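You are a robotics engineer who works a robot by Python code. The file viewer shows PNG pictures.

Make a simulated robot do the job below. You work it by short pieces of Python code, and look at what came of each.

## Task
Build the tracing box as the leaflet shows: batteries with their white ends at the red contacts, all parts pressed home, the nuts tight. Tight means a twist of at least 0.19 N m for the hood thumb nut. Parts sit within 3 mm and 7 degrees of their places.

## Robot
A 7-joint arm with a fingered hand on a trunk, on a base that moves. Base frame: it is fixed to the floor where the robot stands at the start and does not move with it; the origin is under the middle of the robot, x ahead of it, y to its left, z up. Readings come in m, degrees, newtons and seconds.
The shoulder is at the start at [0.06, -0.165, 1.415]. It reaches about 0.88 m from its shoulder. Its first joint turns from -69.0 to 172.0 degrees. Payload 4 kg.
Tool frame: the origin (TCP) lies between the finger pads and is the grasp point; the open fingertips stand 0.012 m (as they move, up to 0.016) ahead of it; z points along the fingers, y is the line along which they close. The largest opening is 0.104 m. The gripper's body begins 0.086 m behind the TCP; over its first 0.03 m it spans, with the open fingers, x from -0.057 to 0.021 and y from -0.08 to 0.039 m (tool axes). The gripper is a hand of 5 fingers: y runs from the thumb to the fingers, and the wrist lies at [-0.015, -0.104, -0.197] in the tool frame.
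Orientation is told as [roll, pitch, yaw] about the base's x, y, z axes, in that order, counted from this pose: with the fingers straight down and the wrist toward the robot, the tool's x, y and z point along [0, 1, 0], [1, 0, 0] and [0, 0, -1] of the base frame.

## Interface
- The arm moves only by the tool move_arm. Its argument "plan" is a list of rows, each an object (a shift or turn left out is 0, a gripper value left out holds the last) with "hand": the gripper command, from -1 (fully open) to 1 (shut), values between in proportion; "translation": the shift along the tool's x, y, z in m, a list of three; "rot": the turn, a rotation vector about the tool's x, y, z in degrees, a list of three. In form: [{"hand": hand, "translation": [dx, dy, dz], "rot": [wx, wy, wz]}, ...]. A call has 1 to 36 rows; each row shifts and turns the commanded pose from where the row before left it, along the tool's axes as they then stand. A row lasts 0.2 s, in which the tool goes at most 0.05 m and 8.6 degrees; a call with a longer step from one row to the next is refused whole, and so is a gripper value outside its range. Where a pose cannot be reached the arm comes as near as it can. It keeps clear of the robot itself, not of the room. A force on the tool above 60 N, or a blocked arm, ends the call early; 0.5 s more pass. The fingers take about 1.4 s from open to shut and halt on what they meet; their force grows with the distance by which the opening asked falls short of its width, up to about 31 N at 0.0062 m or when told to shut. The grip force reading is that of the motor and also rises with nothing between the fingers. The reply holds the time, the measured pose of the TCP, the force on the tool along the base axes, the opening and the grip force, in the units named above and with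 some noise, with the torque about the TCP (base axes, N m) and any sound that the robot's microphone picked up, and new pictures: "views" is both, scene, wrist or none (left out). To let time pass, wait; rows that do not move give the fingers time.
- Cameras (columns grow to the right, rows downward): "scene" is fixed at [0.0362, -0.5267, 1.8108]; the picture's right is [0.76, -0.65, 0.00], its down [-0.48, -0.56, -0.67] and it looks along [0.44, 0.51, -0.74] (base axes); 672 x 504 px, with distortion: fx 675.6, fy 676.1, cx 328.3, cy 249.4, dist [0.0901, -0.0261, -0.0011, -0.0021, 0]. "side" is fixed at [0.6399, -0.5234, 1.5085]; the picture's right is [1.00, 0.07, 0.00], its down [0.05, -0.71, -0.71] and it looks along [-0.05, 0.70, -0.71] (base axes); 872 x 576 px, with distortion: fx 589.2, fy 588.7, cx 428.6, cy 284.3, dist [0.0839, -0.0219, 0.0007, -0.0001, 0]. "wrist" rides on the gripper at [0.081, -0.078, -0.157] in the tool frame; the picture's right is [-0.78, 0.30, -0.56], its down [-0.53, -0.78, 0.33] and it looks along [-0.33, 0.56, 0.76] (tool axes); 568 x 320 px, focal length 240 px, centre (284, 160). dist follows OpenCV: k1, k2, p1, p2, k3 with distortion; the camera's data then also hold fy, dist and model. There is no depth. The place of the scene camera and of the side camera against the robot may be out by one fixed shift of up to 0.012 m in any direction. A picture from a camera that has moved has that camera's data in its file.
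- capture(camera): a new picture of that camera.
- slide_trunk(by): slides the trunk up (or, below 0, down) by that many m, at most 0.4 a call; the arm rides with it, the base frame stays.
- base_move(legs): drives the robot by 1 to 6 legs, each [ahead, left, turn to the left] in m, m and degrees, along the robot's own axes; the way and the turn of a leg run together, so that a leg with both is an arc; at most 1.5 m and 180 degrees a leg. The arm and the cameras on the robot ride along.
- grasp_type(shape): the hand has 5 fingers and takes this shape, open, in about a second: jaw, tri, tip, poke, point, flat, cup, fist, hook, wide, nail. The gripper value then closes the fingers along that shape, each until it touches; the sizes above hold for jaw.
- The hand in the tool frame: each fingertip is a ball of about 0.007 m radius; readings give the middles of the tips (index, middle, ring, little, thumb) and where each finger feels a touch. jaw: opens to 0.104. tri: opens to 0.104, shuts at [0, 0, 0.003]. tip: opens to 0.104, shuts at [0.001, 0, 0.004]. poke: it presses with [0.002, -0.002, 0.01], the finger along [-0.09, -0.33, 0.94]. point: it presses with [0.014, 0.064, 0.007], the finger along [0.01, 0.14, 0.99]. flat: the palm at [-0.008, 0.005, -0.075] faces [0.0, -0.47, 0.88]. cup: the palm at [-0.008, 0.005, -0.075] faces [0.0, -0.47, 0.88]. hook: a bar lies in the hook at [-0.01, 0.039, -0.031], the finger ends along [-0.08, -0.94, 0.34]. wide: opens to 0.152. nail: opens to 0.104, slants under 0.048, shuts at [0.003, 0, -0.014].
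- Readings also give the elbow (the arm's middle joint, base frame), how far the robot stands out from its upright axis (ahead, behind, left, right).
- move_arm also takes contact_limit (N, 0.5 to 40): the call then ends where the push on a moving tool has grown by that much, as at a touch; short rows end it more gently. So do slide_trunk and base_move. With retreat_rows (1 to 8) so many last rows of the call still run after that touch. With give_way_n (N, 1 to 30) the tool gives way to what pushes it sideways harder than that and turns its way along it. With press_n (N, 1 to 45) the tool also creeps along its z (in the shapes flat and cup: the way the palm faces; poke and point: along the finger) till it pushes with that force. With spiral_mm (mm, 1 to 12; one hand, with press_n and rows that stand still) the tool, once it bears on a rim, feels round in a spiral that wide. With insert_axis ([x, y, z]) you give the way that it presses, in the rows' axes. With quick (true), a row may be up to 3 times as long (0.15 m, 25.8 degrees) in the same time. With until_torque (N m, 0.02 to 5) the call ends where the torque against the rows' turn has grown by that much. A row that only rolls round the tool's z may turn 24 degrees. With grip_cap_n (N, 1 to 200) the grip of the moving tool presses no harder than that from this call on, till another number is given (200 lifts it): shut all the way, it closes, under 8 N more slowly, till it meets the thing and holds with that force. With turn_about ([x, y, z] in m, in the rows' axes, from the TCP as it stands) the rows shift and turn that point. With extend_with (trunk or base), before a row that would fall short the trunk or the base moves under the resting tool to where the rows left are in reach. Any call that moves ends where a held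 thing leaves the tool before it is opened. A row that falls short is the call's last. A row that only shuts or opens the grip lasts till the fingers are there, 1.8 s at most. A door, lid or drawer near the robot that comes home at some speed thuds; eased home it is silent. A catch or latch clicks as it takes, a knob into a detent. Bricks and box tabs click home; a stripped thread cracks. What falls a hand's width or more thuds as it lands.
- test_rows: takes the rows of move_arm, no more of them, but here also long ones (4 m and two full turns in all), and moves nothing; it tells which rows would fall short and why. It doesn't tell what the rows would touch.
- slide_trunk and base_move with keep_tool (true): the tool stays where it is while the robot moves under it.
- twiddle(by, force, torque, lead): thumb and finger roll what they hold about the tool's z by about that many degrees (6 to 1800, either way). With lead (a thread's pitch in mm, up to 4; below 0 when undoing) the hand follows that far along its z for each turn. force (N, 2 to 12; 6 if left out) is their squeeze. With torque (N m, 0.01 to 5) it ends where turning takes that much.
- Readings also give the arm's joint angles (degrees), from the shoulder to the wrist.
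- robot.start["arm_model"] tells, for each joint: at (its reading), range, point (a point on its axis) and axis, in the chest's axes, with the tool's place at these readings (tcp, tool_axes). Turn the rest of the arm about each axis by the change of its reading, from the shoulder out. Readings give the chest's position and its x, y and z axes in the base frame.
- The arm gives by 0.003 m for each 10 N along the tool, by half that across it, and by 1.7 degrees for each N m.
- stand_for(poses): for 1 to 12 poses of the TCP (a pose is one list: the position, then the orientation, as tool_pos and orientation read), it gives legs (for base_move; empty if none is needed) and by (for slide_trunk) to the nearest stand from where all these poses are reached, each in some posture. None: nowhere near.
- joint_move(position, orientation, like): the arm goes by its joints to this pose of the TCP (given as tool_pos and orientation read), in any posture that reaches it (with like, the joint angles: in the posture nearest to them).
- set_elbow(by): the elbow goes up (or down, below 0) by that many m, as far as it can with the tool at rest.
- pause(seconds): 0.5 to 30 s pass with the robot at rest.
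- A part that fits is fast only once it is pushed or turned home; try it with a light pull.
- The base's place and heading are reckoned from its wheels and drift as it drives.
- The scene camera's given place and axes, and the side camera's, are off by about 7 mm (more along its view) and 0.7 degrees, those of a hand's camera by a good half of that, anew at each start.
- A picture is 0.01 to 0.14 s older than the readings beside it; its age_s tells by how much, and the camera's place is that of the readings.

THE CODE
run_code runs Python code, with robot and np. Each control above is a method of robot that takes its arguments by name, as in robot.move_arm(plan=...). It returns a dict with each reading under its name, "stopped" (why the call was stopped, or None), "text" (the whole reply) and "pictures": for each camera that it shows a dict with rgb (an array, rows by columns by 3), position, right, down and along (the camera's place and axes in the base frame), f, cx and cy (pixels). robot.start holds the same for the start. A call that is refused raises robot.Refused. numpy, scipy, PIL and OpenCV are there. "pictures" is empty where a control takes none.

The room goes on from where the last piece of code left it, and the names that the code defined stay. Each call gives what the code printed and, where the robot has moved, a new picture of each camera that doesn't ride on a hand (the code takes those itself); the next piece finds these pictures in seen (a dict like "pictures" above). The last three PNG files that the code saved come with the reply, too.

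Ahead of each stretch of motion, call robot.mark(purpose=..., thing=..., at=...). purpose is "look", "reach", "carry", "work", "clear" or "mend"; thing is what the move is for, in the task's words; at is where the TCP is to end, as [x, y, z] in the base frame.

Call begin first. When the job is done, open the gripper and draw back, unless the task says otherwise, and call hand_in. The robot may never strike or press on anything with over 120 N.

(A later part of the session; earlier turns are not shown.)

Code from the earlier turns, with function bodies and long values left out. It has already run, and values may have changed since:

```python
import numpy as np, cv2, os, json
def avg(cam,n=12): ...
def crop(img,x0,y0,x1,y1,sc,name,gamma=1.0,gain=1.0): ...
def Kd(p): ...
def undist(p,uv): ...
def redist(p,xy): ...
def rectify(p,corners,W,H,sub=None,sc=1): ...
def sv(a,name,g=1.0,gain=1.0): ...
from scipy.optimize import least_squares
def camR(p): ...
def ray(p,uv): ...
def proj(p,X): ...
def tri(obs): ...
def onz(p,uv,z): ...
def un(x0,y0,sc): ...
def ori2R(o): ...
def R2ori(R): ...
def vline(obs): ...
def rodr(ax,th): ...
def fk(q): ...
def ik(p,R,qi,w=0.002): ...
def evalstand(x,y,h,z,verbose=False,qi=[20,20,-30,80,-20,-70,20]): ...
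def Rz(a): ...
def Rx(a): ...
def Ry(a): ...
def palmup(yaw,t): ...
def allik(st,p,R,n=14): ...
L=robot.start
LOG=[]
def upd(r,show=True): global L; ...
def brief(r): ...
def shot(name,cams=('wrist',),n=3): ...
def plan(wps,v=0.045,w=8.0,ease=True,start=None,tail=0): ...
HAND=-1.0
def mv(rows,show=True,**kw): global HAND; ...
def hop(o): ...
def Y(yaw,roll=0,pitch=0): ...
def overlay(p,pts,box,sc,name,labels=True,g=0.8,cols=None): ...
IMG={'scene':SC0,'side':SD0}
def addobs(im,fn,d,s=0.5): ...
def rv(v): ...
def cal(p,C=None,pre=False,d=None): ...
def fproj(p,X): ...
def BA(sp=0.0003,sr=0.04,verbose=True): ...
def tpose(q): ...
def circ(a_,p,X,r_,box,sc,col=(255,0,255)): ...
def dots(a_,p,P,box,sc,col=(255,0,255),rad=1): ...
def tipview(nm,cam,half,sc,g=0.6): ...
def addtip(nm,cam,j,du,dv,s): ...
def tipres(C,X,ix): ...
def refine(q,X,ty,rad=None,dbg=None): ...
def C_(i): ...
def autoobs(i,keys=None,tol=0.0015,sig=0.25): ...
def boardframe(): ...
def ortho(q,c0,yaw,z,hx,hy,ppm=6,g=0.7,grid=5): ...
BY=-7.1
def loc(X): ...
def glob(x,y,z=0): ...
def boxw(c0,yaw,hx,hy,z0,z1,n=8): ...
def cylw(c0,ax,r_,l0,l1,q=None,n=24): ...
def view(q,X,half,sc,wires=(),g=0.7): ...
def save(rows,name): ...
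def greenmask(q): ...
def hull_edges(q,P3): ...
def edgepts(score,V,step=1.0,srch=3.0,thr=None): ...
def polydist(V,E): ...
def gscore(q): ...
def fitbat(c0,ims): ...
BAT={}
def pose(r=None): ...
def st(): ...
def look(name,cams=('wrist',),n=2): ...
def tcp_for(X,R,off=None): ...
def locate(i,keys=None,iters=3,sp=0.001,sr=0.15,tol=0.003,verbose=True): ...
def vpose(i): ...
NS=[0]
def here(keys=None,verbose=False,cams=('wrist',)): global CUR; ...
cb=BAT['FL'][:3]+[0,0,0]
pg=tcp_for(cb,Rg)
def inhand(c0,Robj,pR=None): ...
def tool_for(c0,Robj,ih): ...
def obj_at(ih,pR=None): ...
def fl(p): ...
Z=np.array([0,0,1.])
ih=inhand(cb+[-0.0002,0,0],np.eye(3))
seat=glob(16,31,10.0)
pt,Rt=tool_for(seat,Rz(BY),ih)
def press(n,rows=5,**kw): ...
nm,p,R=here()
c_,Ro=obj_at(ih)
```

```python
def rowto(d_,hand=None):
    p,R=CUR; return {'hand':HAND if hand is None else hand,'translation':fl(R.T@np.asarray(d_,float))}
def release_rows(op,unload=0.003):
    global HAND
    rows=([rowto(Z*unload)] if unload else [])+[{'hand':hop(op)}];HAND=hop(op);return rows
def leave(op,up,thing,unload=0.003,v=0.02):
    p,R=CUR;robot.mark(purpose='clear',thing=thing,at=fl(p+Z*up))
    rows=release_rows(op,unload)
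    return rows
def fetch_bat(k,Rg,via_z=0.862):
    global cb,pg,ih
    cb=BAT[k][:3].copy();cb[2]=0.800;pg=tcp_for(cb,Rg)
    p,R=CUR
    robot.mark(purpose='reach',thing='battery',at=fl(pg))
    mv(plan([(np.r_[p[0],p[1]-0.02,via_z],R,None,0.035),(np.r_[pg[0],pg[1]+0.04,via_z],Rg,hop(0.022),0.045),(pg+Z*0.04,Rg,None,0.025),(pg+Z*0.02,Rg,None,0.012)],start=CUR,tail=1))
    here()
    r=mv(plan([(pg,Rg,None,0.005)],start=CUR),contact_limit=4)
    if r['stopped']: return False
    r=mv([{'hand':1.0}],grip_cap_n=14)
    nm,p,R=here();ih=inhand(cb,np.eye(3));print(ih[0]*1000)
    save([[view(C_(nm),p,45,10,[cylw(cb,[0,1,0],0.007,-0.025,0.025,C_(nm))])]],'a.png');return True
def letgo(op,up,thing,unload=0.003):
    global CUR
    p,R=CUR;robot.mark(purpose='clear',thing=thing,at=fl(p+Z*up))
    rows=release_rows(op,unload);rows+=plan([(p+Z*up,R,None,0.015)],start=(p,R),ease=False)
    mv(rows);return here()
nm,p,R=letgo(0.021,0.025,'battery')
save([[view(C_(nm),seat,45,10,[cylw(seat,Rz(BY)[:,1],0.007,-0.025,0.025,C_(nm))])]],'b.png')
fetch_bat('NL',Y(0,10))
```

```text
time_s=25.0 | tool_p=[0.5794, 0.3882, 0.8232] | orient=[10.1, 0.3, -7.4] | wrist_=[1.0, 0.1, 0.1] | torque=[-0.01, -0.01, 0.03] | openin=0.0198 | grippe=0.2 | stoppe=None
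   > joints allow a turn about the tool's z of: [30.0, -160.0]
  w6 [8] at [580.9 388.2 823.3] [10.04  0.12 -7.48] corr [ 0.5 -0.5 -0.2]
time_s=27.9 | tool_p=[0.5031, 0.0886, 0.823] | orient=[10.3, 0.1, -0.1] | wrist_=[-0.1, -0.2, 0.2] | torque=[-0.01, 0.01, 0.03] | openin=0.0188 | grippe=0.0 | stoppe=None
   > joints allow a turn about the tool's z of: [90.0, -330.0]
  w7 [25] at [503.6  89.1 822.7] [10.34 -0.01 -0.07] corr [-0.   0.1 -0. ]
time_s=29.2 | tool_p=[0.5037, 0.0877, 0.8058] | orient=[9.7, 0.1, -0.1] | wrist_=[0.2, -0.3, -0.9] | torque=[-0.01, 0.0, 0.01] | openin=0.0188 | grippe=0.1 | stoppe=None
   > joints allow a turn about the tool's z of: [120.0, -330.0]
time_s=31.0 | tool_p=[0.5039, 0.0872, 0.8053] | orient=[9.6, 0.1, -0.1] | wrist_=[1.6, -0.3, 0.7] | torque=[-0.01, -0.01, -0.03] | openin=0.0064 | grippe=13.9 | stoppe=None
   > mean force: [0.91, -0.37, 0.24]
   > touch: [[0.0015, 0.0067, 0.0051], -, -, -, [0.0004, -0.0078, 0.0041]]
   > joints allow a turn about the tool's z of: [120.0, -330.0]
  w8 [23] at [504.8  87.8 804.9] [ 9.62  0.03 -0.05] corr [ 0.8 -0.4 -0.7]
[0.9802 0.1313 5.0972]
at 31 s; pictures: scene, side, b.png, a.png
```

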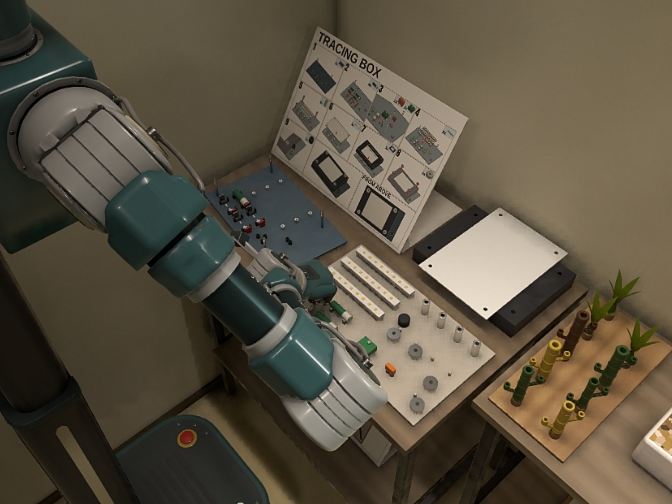

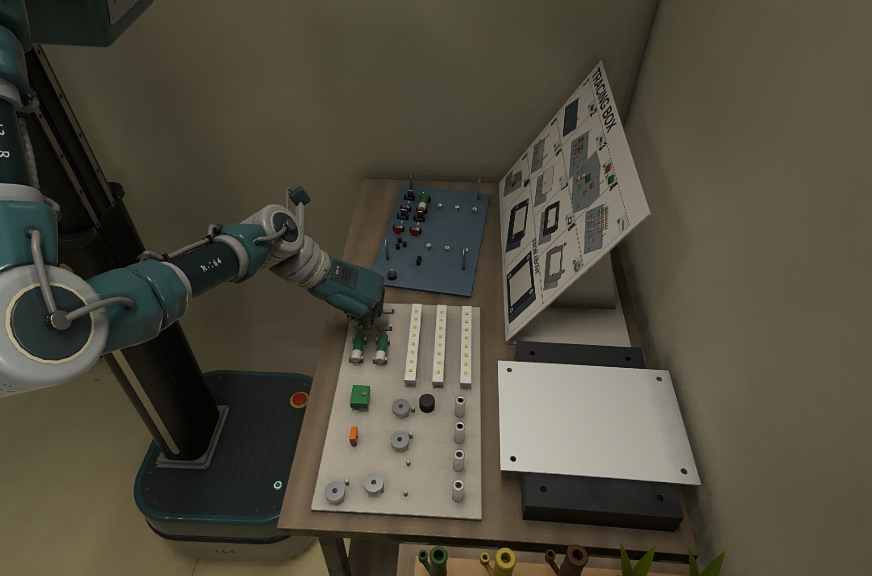

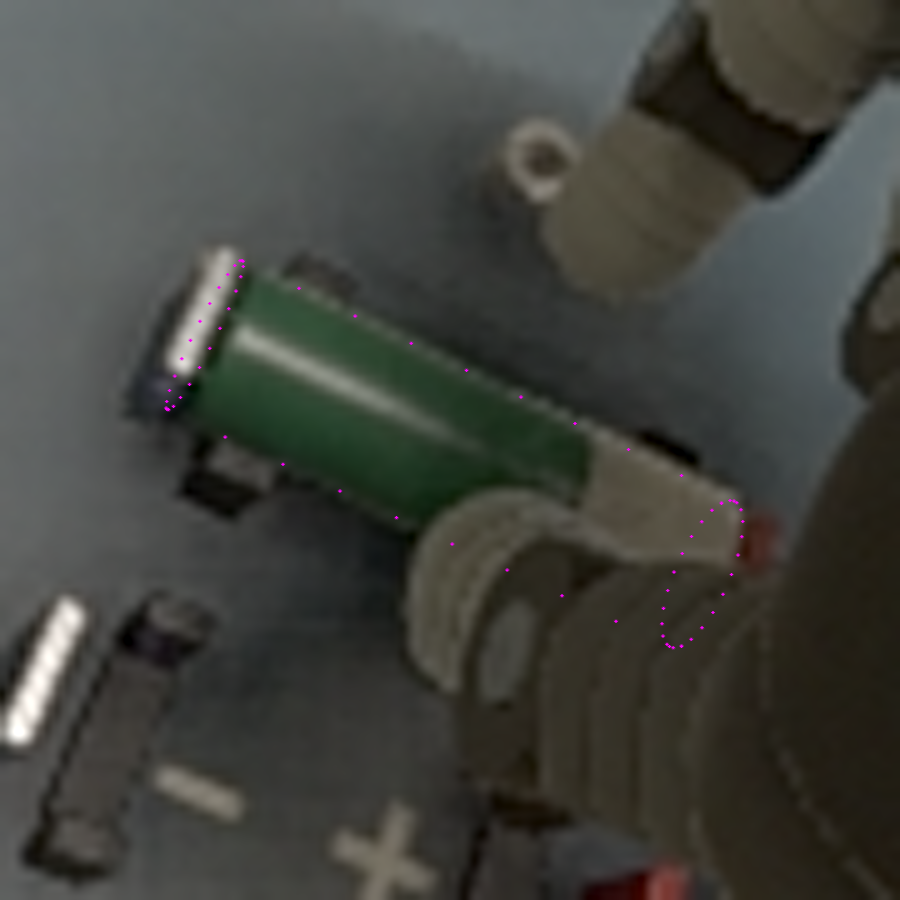

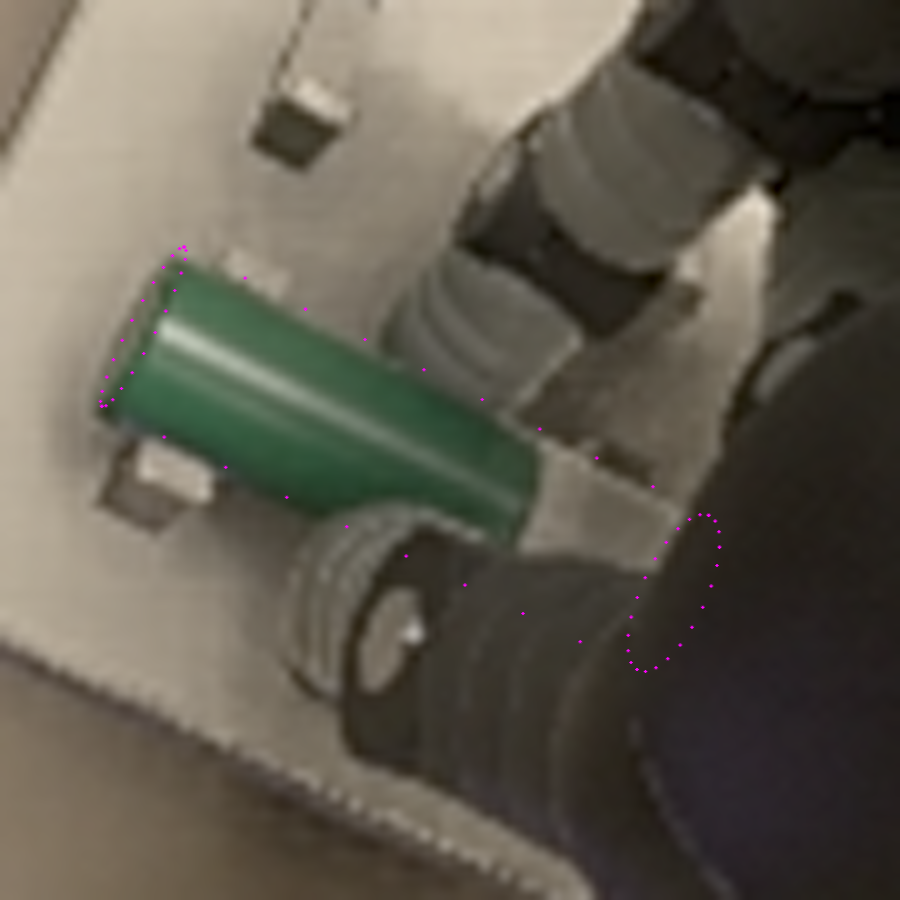

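```python
print(L['text'])
for x in LOG[-8:]: print(x['opening'],x['fingertips'][0],x['fingertips'][4])
save([[view(C_(i),vpose(i)[0],40,8,g=0.5) for i in ('w2','w8')]],'a.png')
```

```text
time_s: 31.0
tool_pos: [0.5039, 0.0872, 0.8053]
orientation: [9.6, 0.1, -0.1]
wrist_force: [1.6, -0.3, 0.7]
mean force: [0.91, -0.37, 0.24]
torque: [-0.01, -0.01, -0.03]
opening: 0.0064
gripper_force: 13.9
shape: tip
fingertips: [[0.0007, 0.0116, 0.0051], [-0.008, -0.0034, -0.0568], [-0.0251, -0.0063, -0.0642], [-0.0363, -0.0059, -0.0697], [-0.0001, -0.0126, 0.0027]]
touch: [[0.0015, 0.0067, 0.0051], -, -, -, [0.0004, -0.0078, 0.0041]]
joint angles: [20.4, 49.5, -79.9, 112.8, -10.2, -54.9, 94.1]
elbow: [0.2938, -0.2325, 1.1288]
joints allow a turn about the tool's z of: [120.0, -330.0]
trunk travel left (down, up): [-0.841, 0.069]
robot x, y, heading: [0.1472, 0.1737, 0.4]
stands out: [0.399, 0.24, 0.24, 0.483]
chest position: [0.1491, 0.1753, 1.3464]
chest axes: [[1.0, 0.004, -0.0014], [-0.004, 1.0, 0.0027], [0.0015, -0.0027, 1.0]]
0.0131 [0.0006, 0.0105, 0.0037] [-0.0002, -0.0123, 0.0019]
0.013 [0.0006, 0.0105, 0.0037] [-0.0002, -0.0123, 0.0019]
0.013 [0.0006, 0.0105, 0.0037] [-0.0002, -0.0123, 0.0019]
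0.0138 [0.0006, 0.0105, 0.0037] [0.0002, -0.0126, 0.0015]
0.0198 [0.0003, 0.0167, 0.0042] [0.0, -0.0177, 0.0029]
0.0188 [0.0003, 0.0167, 0.0042] [-0.0008, -0.0188, 0.0032]
0.0188 [0.0003, 0.0167, 0.0042] [-0.0008, -0.0188, 0.0032]
0.0064 [0.0007, 0.0116, 0.0051] [-0.0001, -0.0126, 0.0027]
at 31 s; pictures: a.png
```

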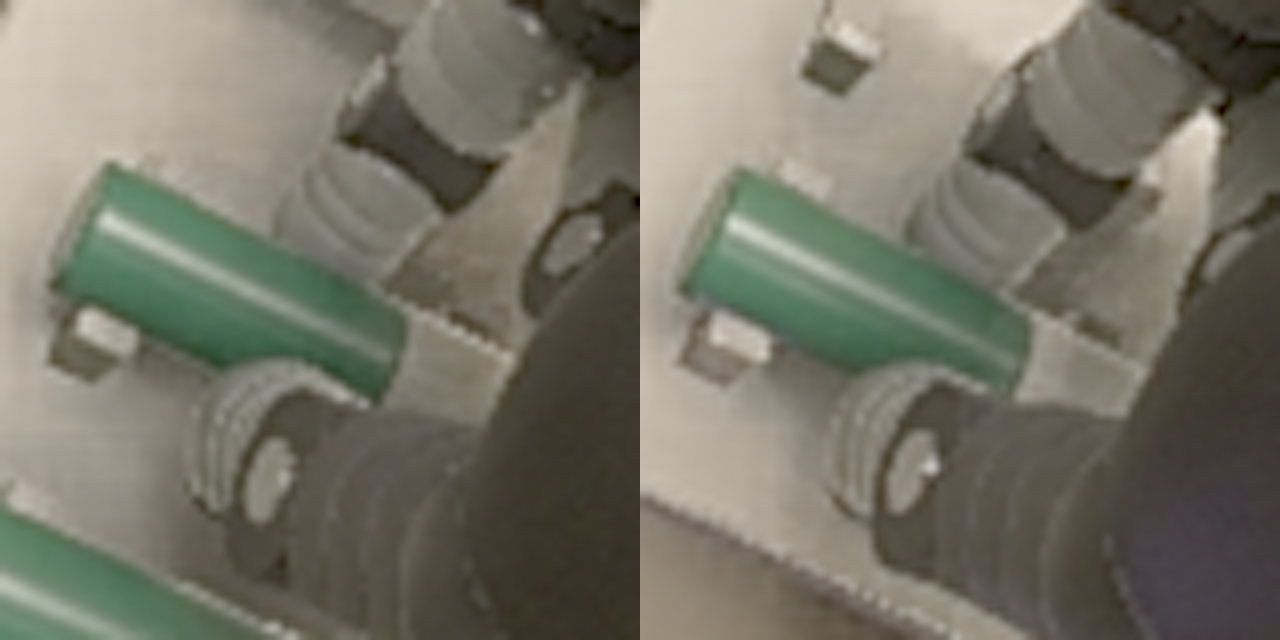

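```python
def refit_bat(nm,ih):
    q=C_(nm);c_,Ro=obj_at(ih,vpose(nm));x=np.zeros(3)
    mdl=lambda x:cylw(c_+Ro@[x[0],x[1],0],Ro@Rz(x[2]*1000)@[0,1,0],0.00705,0.025-0.0333,0.025)
    sc_=gscore(IMG[nm])
    for it in range(3):
        E=edgepts(sc_,hull_edges(q,mdl(x)),srch=2.5,thr=9)
        r_=least_squares(lambda x:np.r_[polydist(hull_edges(q,mdl(x)),E),x[2]*200],x,x_scale=0.001,loss='cauchy',f_scale=0.3);x=r_.x
    print('  refit',x*1000,len(E));return inhand(c_+Ro@[x[0],x[1],0],Ro@Rz(x[2]*1000),vpose(nm))
def carry_bat(lx,ly,via_z=0.862):
    global seat,pt,Rt,ih
    ih=refit_bat(f'w{NS[0]}',ih)
    seat=glob(lx,ly-0.5,10.0);pt,Rt=tool_for(seat,Rz(BY),ih)
    robot.mark(purpose='carry',thing='battery',at=fl(pt));p,R=CUR
    mv(plan([(p+Z*0.015,R,None,0.012),(np.r_[p[0],p[1]+0.02,via_z],R,None,0.03),(np.r_[pt[0],pt[1]-0.03,via_z],Rt,None,0.045),(pt+Z*0.04,Rt,None,0.025),(pt+Z*0.02,Rt,None,0.012)],start=CUR,tail=1))
    nm,p,R=here();ih=refit_bat(nm,ih);pt,Rt=tool_for(seat,Rz(BY),ih);c_,Ro=obj_at(ih);print('obj',loc(c_))
    save([[view(C_(nm),p,45,10,[cylw(c_,Ro[:,1],0.007,-0.025,0.025,C_(nm)),cylw(seat,Rz(BY)[:,1],0.007,-0.025,0.025,C_(nm))])]],'a.png')
carry_bat(-16,31,0.868)
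```

```text
refit [-1.0472 -0.0284 -1.0344] 96
time_s=34.3 | tool_p=[0.5476, 0.3942, 0.8232] | orient=[9.8, 0.2, -5.7] | wrist_=[-0.4, -0.6, 0.0] | torque=[0.01, 0.04, -0.01] | openin=0.0063 | grippe=14.0 | stoppe=None
   > touch: [[0.0006, 0.0059, 0.0052], -, -, -, [-0.0005, -0.0086, 0.0046]]
   > joints allow a turn about the tool's z of: [20.0, -170.0]
  w9 [5] at [548.5 393.8 824.5] [ 9.86  0.13 -5.79] corr [0.8 0.  0.6]
  refit [-0.1555  0.6991 -0.9492] 66
obj [-17.6914  32.8809  31.2559]
at 34 s; pictures: scene, side, a.png
```

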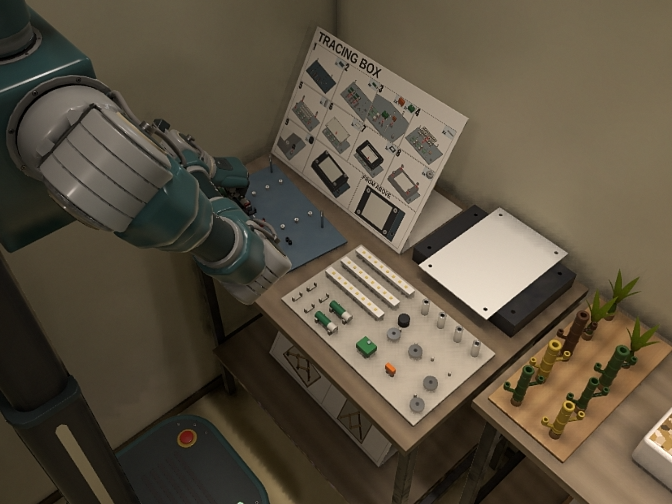

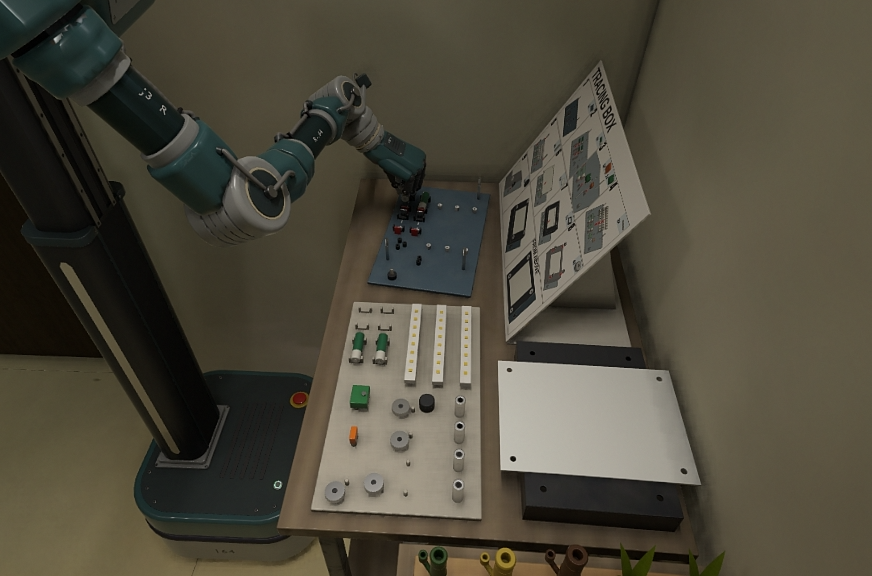

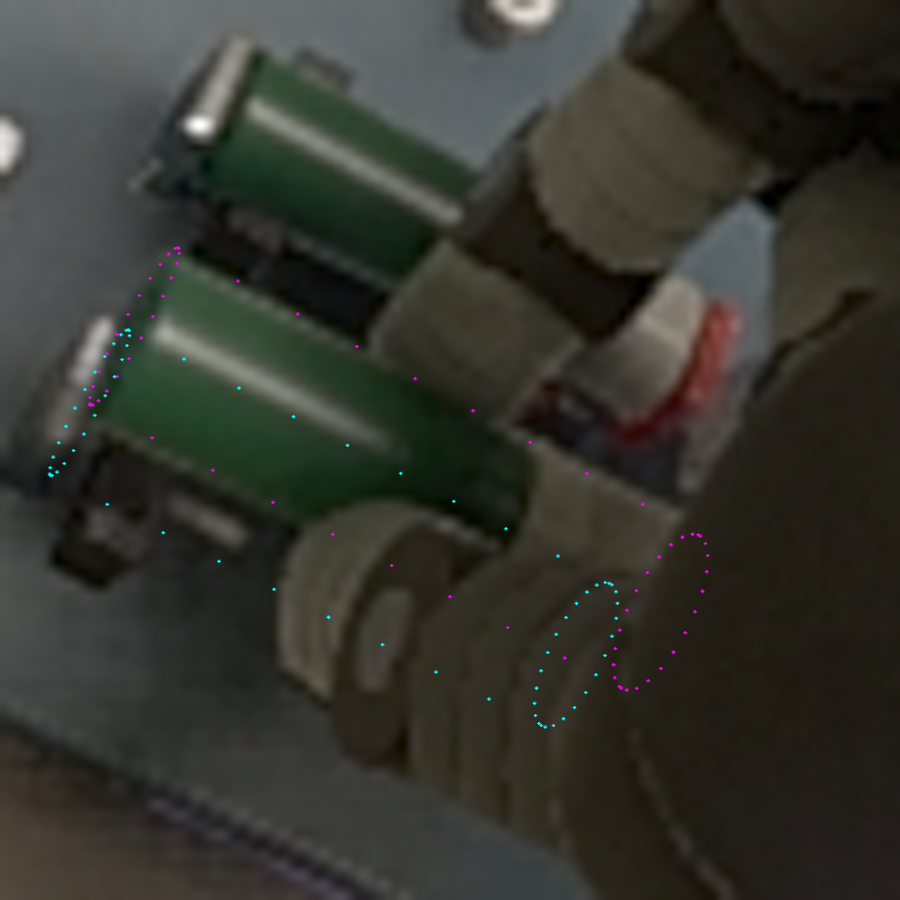

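```python
def seat_bat():
    global CUR
    robot.mark(purpose='work',thing='battery',at=fl(pt))
    r=mv(plan([(pt+Z*0.016,Rt,None,0.004),(pt+Z*0.005,Rt,None,0.004)],start=CUR,ease=False),contact_limit=5)
    nm,p,R=here();c_,Ro=obj_at(ih);e_=loc(c_)-loc(seat);print('err',e_)
    if abs(e_[0])>1.3 or abs(e_[1])>1.3 or e_[2]>7.5: ok=False
    else:
        r=press(12,6);nm,p,R=here();c_,Ro=obj_at(ih);print('obj',loc(c_));ok='snap' in r['text']
    save([[view(C_(nm),p,45,10,[cylw(c_,Ro[:,1],0.007,-0.025,0.025,C_(nm)),cylw(seat,Rz(BY)[:,1],0.007,-0.025,0.025,C_(nm))])]],'a.png');return ok
pt=pt+Rz(BY)@[0,0.0003,0]
print(seat_bat())
```

```text
time_s=36.0 | tool_p=[0.5501, 0.3898, 0.8112] | orient=[9.6, -0.2, -5.3] | wrist_=[-1.8, -1.9, 1.9] | torque=[0.04, 0.02, 0.0] | openin=0.0066 | grippe=14.3 | stoppe=stopped in row 5: the force on the tool changed by as much as was asked; the commanded pose now lies on the row's line, as far along as the tool got
   > touch: [[0.0003, 0.0057, 0.0053], -, -, -, [0.0006, -0.0076, 0.0044]]
   > joints allow a turn about the tool's z of: [20.0, -170.0]
   > stopped in row 5: the force on the tool changed by as much as was asked; the commanded pose now lies on the row's line, as far along as the tool got
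  w10 [5] at [549.7 391.2 810.6] [ 9.68 -0.17 -5.3 ] corr [-0.8  0.2 -0.5]
err [-0.2063 -0.1339  7.4012]
time_s=37.4 | tool_p=[0.5493, 0.3914, 0.8093] | orient=[9.7, 0.0, -5.3] | wrist_=[-3.1, -3.8, 10.5] | torque=[0.09, 0.02, 0.03] | openin=0.0065 | grippe=13.2 | stoppe=None
   > mean force: [-2.54, -3.04, 9.81]
   > touch: [[0.0009, 0.0062, 0.0056], -, -, -, [-0.0001, -0.0093, 0.0038]]
   > joints allow a turn about the tool's z of: [20.0, -160.0]
  w11 [6] at [550.  391.4 809.4] [ 9.74 -0.05 -5.32] corr [ 0.1 -0.5  0.1]
obj [-15.9127  30.6425  16.1791]
False
at 37 s; pictures: scene, side, a.png
```

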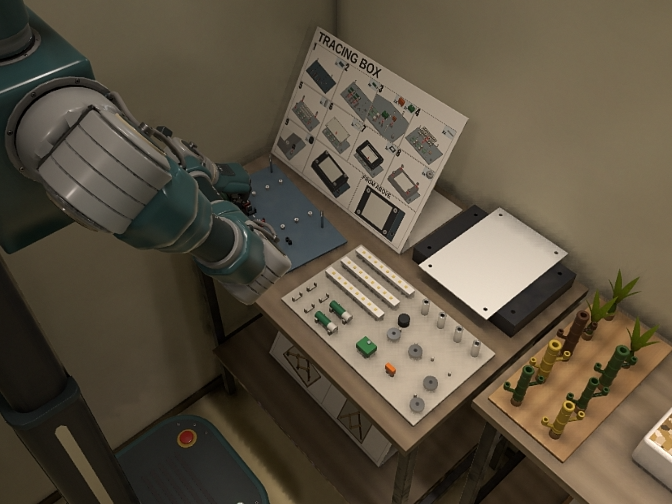

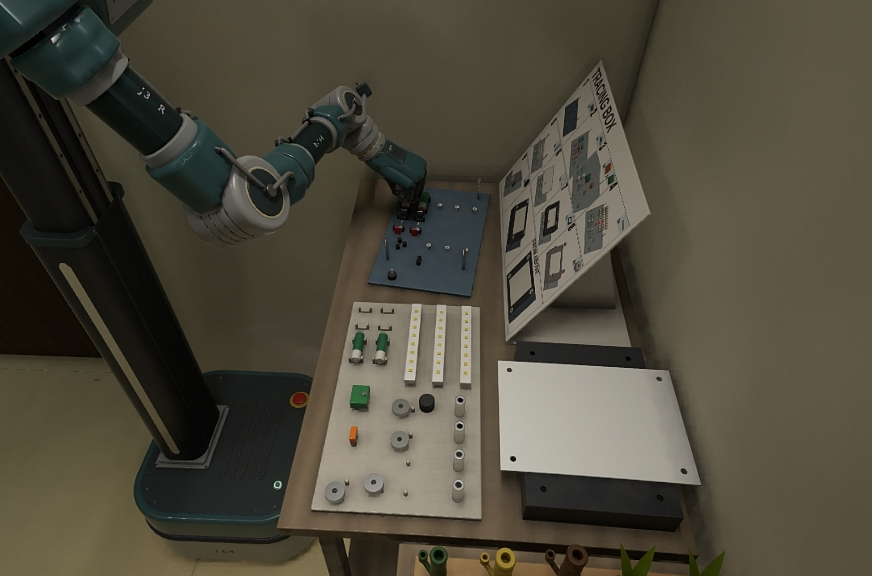

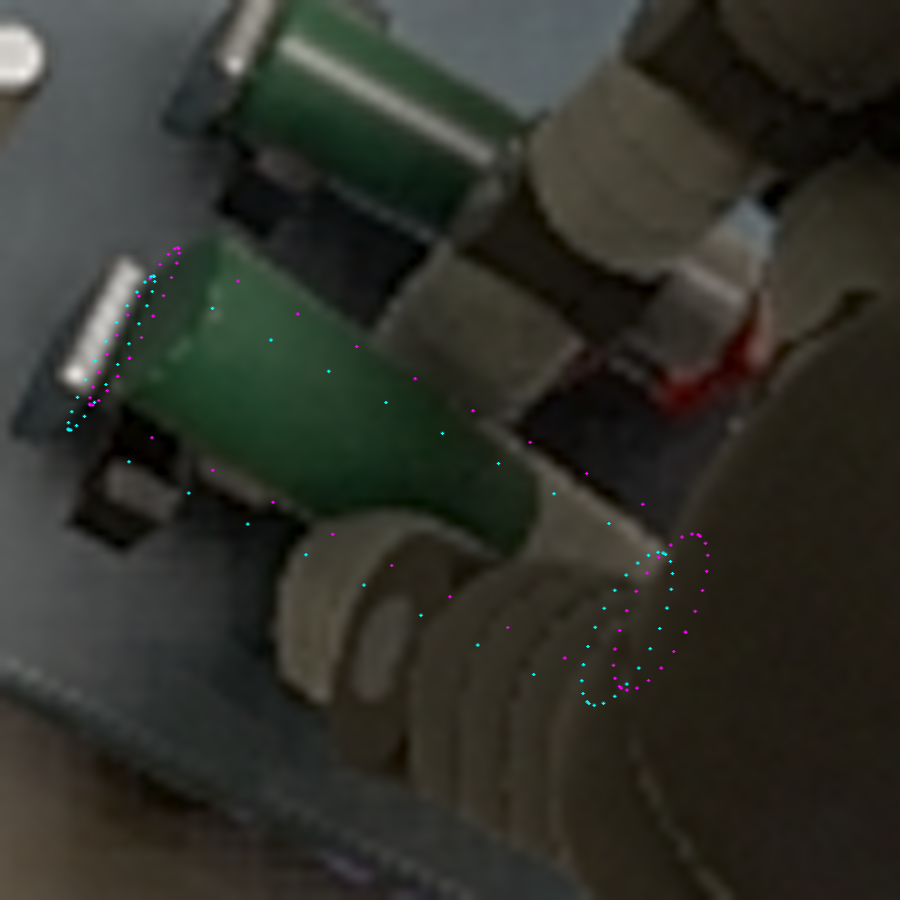

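```python
nm='w11';q=C_(nm);c_,Ro=obj_at(ih)
def batw(c0,Ro,q): return np.vstack([cylw(c0,Ro[:,1],0.00705,0.025-0.0333,0.025,q),cylw(c0,Ro[:,1],0.00705,-0.024,-0.024)])
rows=[]
for tilt,dy in ((12,0.0),(16,0.0),(20,0.0),(16,-0.001)):
    rows.append(view(q,CUR[0]+[0,0.006,0],32,8,[batw(c_+Ro@[-0.0003,dy,0],Ro@Rx(tilt),q),boxw(glob(-16,31+27.6),BY,5.6,1,0,15,5),boxw(glob(-16,31-27.1),BY,5.6,1,0,15,5)],g=0.5))
save([rows[:2],rows[2:]],'a.png')
q=C_('w6')
save([[view(q,glob(8,40,10),42,12,[batw(glob(16,29.8,10),Rz(BY),q),np.vstack([boxw(glob(sx,31+27.6),BY,5.6,1,0,15,5) for sx in (-16,16)]),np.vstack([boxw(glob(sx,31-27.1),BY,5.6,1,0,15,5) for sx in (-16,16)])],g=0.5)]],'b.png')
```

```text
at 37 s; pictures: a.png, b.png
```

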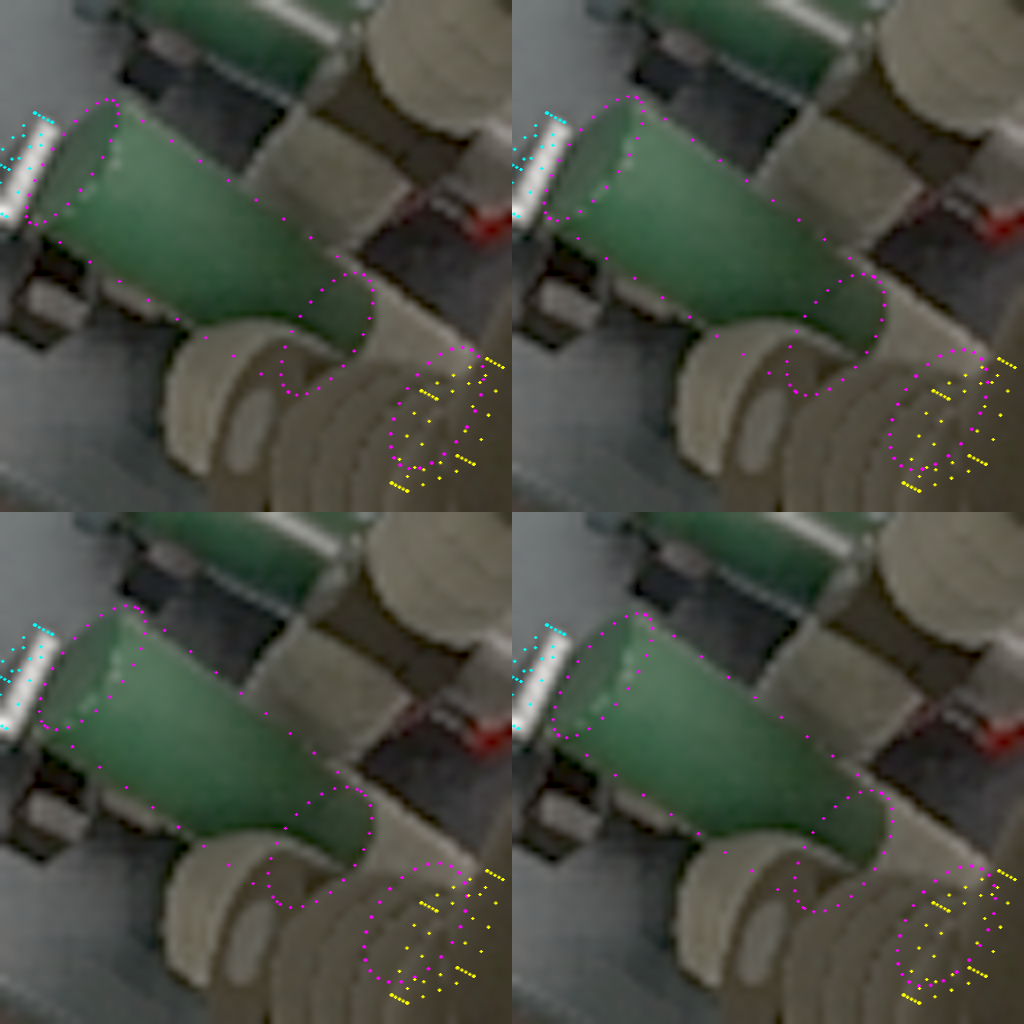

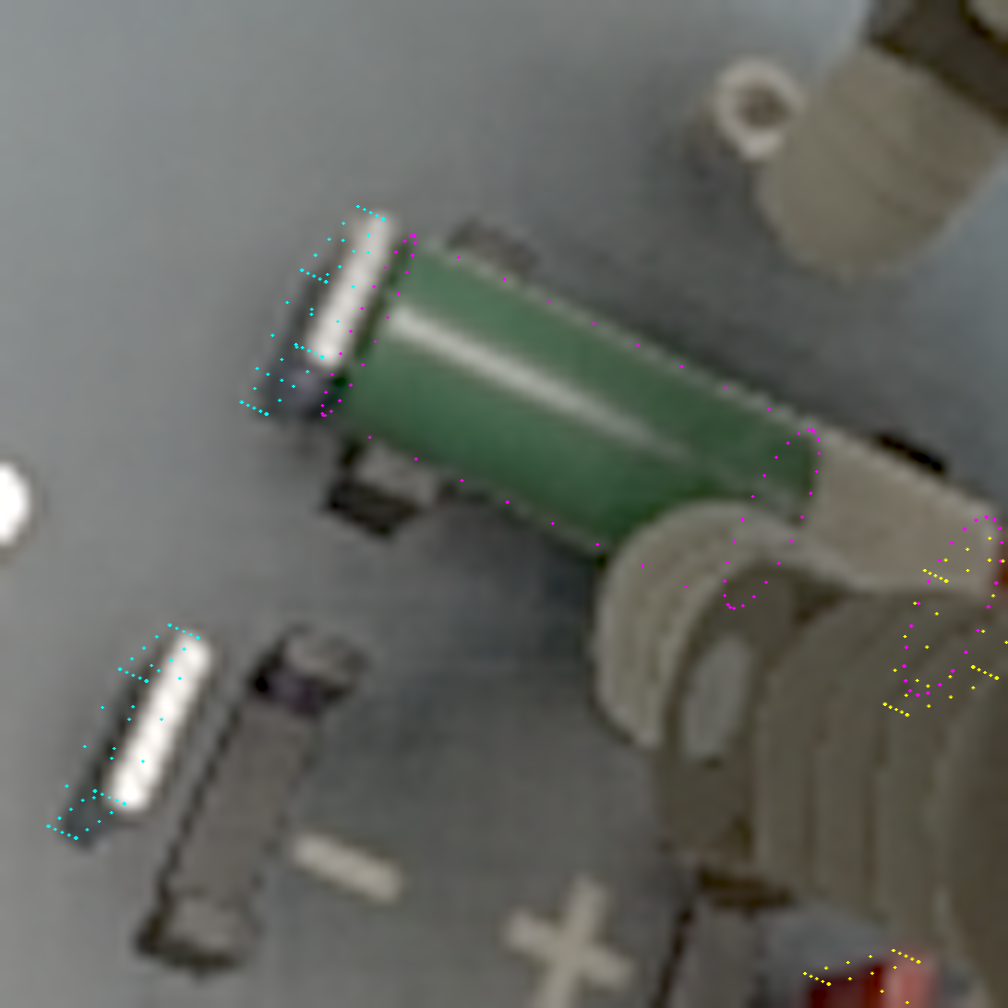

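```python
rows=[]
for nm,tilt in (('w9',0),('w10',10)):
    q=C_(nm);c_,Ro=obj_at(ih,vpose(nm))
    rows.append(view(q,vpose(nm)[0]+[0,0.012,0],30,9,[batw(c_,Ro@Rx(tilt),q),boxw(glob(-16,31+26.8),BY,5.6,1,0,15,5)],g=0.5))
r2=[view(C_(nm),vpose(nm)[0]+[0,0.012,0],30,9,g=0.5) for nm in ('w9','w10')]
save([rows,r2],'a.png')
o=shot('j1',('side','scene'),4)
save([[view(cal(o['side']),glob(0,20,10),22,14,g=0.5),view(cal(o['scene']),glob(0,20,10),22,14,g=0.5)]],'b.png')
save([[view(C_('p5'),glob(8,-45,8),(30,22),16,[np.vstack([boxw(glob(sx,-31-26.9),BY,5.6,1,0,15,5) for sx in (-16,16)])],g=0.6)]],'c.png')
```

```text
at 37 s; pictures: a.png, b.png, c.png
```

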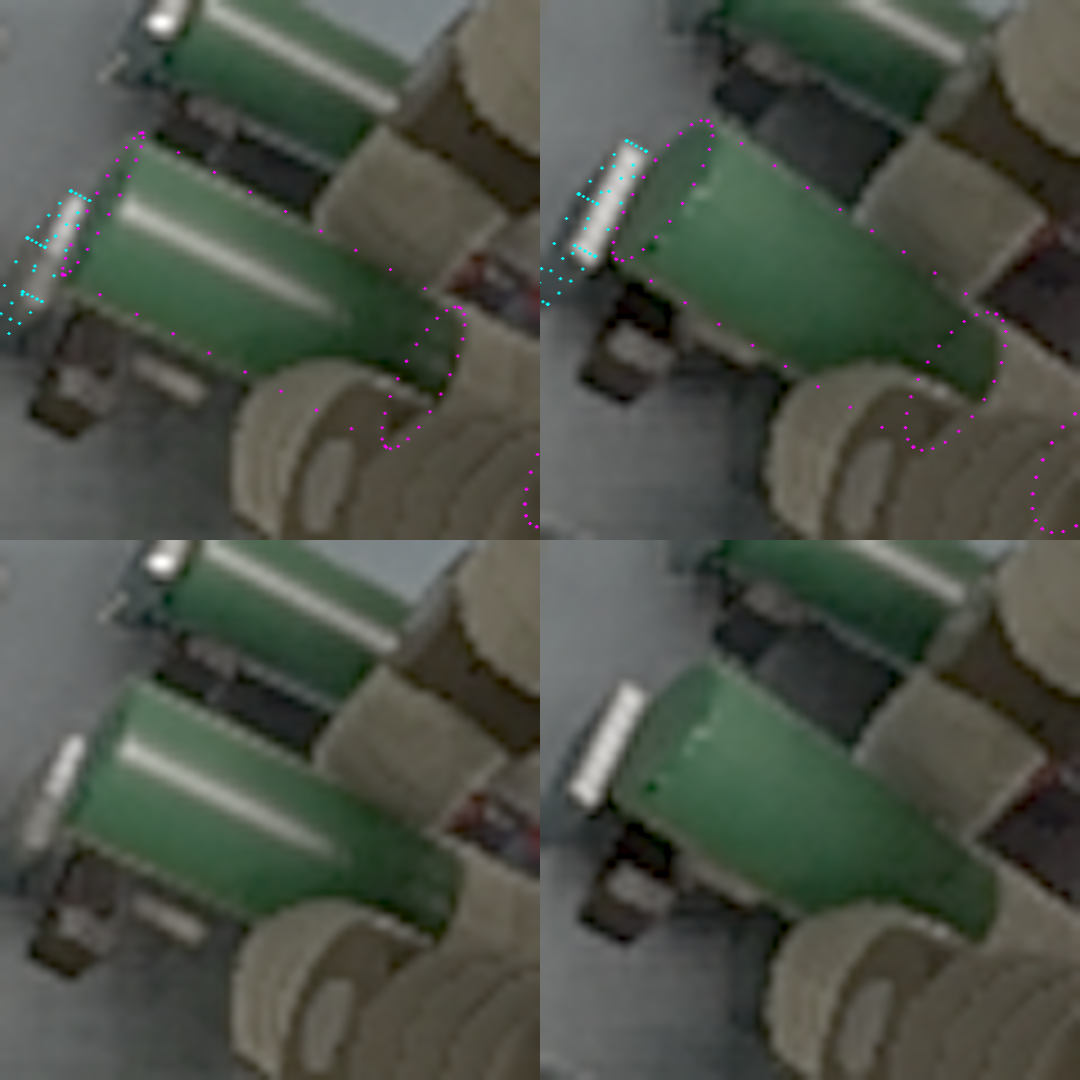

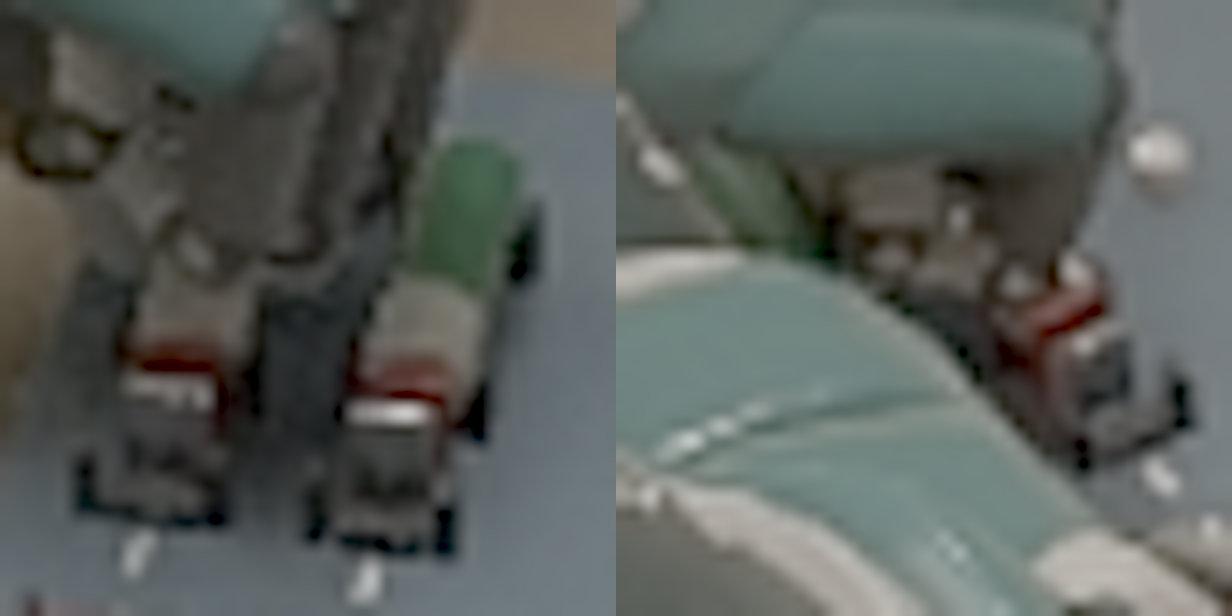

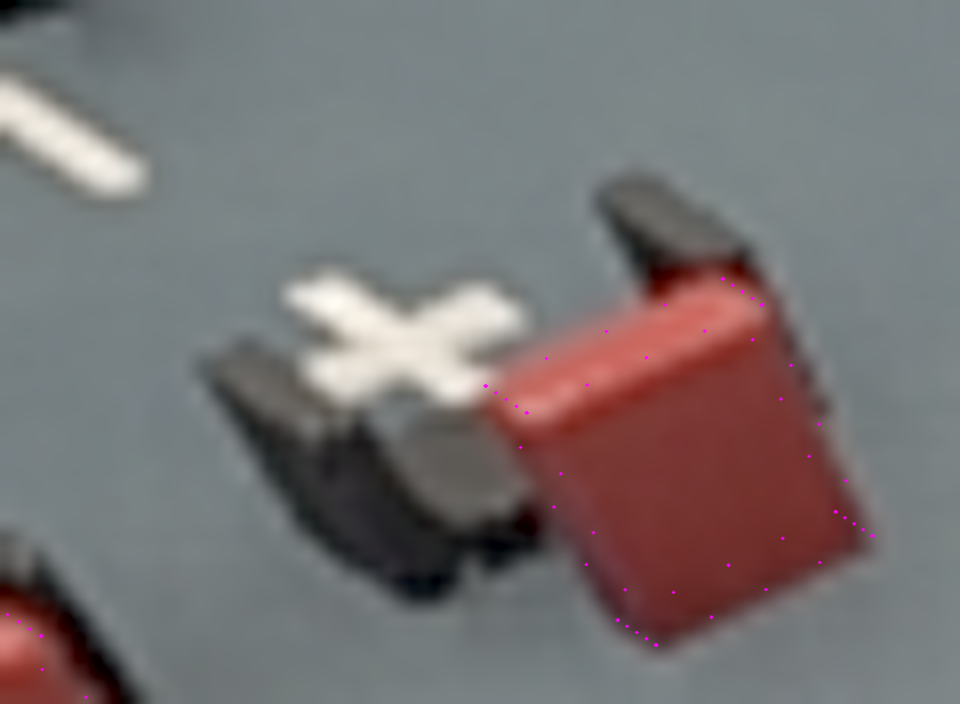

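```python
robot.mark(purpose='mend',thing='battery',at=fl(pt))
p,R=CUR
d_=Rz(BY)@np.array([-0.0005,-0.0014,0])
r=mv([rowto(d_/2),rowto(d_/2)]+[{'hand':1.0}]*5,press_n=12,insert_axis=fl(R.T@[0,0,-1.]))
nm,p,R=here();c_,Ro=obj_at(ih);print('obj',loc(c_))
save([[view(C_(nm),p,45,10,[cylw(seat,Rz(BY)[:,1],0.007,-0.025,0.025,C_(nm))],g=0.5)]],'a.png')
```

```text
time_s=39.0 | tool_p=[0.5491, 0.3912, 0.8093] | orient=[9.8, 0.0, -5.4] | wrist_=[-2.1, -2.4, 11.2] | torque=[0.07, 0.0, -0.01] | openin=0.0065 | grippe=14.0 | stoppe=None
   > mean force: [-1.4, -2.25, 11.24]
   > touch: [[-0.0001, 0.0063, 0.0056], -, -, -, [0.0014, -0.0088, 0.0031]]
   > joints allow a turn about the tool's z of: [20.0, -160.0]
  w12 [6] at [549.9 391.1 809.3] [ 9.82 -0.08 -5.29] corr [ 0.1 -0.7 -0. ]
obj [-15.9439  30.3735  16.0836]
at 39 s; pictures: scene, side, a.png
```

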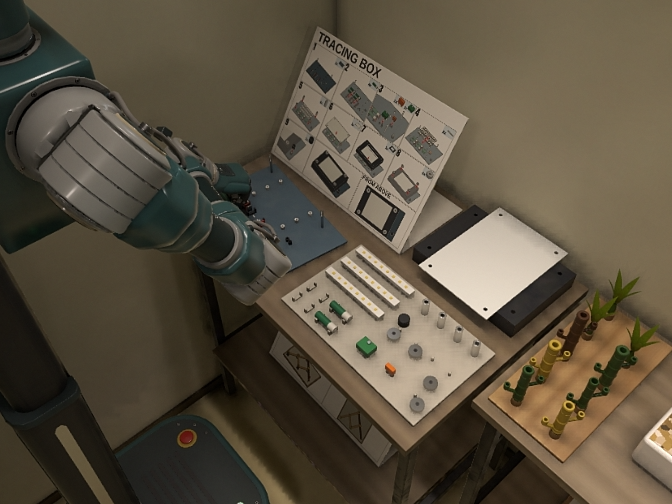

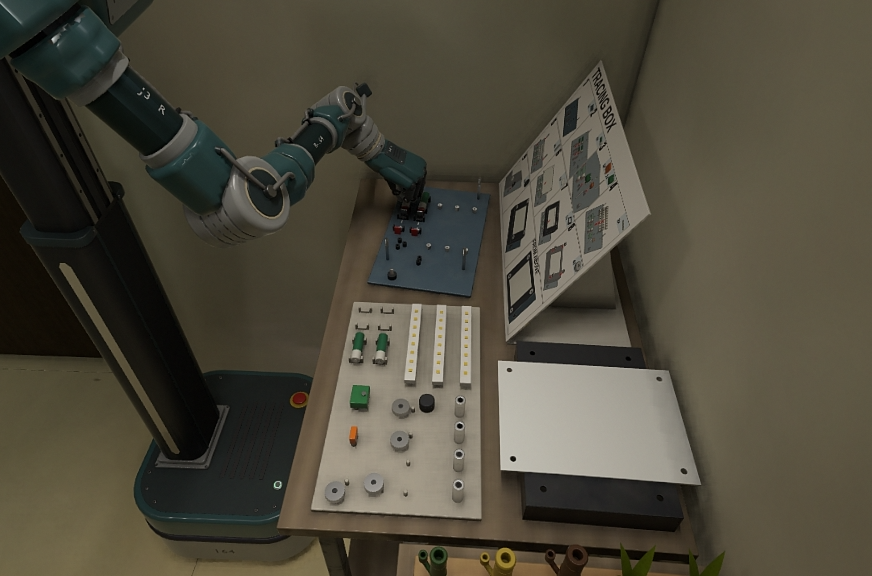

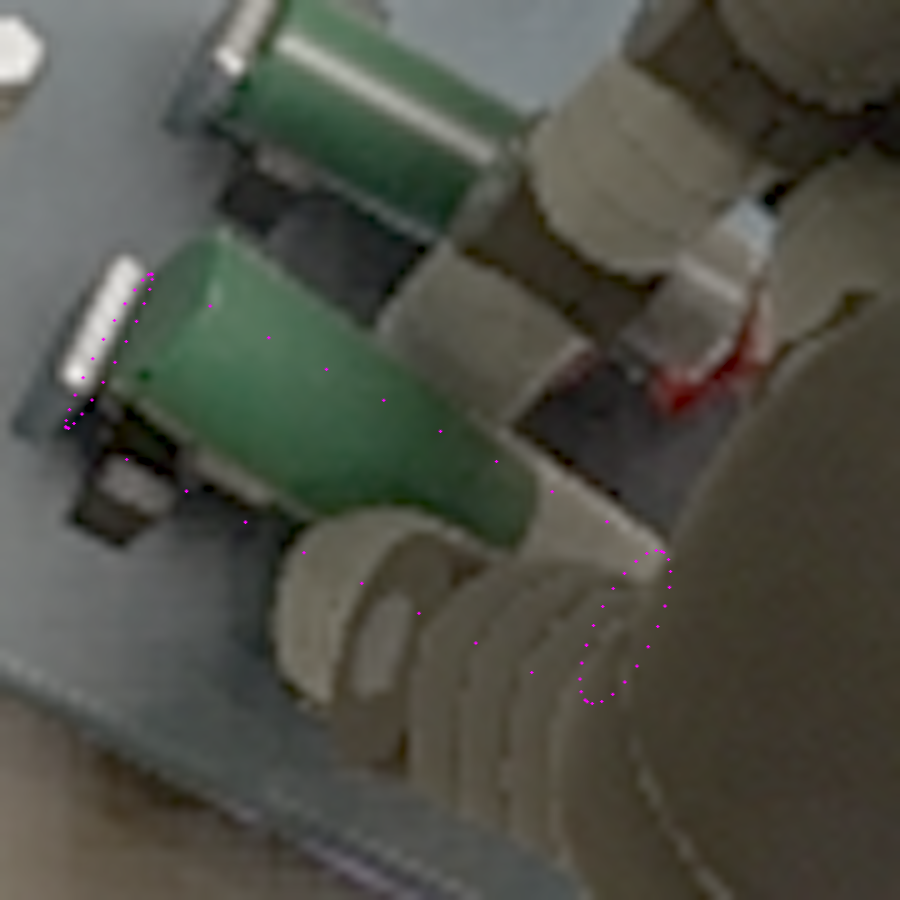

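```python
p,R=CUR;ey=Rz(BY)[:,1];ex=Rz(BY)[:,0]
r=mv(plan([(p+Z*0.016,R,None,0.008),(p+Z*0.018-ey*0.004,R,None,0.004)],start=CUR,ease=False,tail=1))
nm,p,R=here();c_,Ro=obj_at(ih);print('obj',loc(c_));q=C_(nm)
save([[view(q,p+[0,0.006,0],32,8,[batw(c_,Ro@Rx(t_),q)],g=0.5) for t_ in (12,17)]],'a.png')
```

```text
time_s=40.1 | tool_p=[0.548, 0.3869, 0.8205] | orient=[9.4, 0.1, -5.3] | wrist_=[-0.4, 0.0, -0.5] | torque=[0.02, 0.02, -0.01] | openin=0.0067 | grippe=13.5 | stoppe=None
   > touch: [[0.0007, 0.0057, 0.0049], -, -, -, [0.0001, -0.0078, 0.0036]]
   > joints allow a turn about the tool's z of: [30.0, -170.0]
  w13 [6] at [548.8 386.6 820.7] [ 9.44  0.02 -5.33] corr [ 0.1 -0.4  0.3]
obj [-16.5479  25.7484  27.4821]
at 40 s; pictures: scene, side, a.png
```

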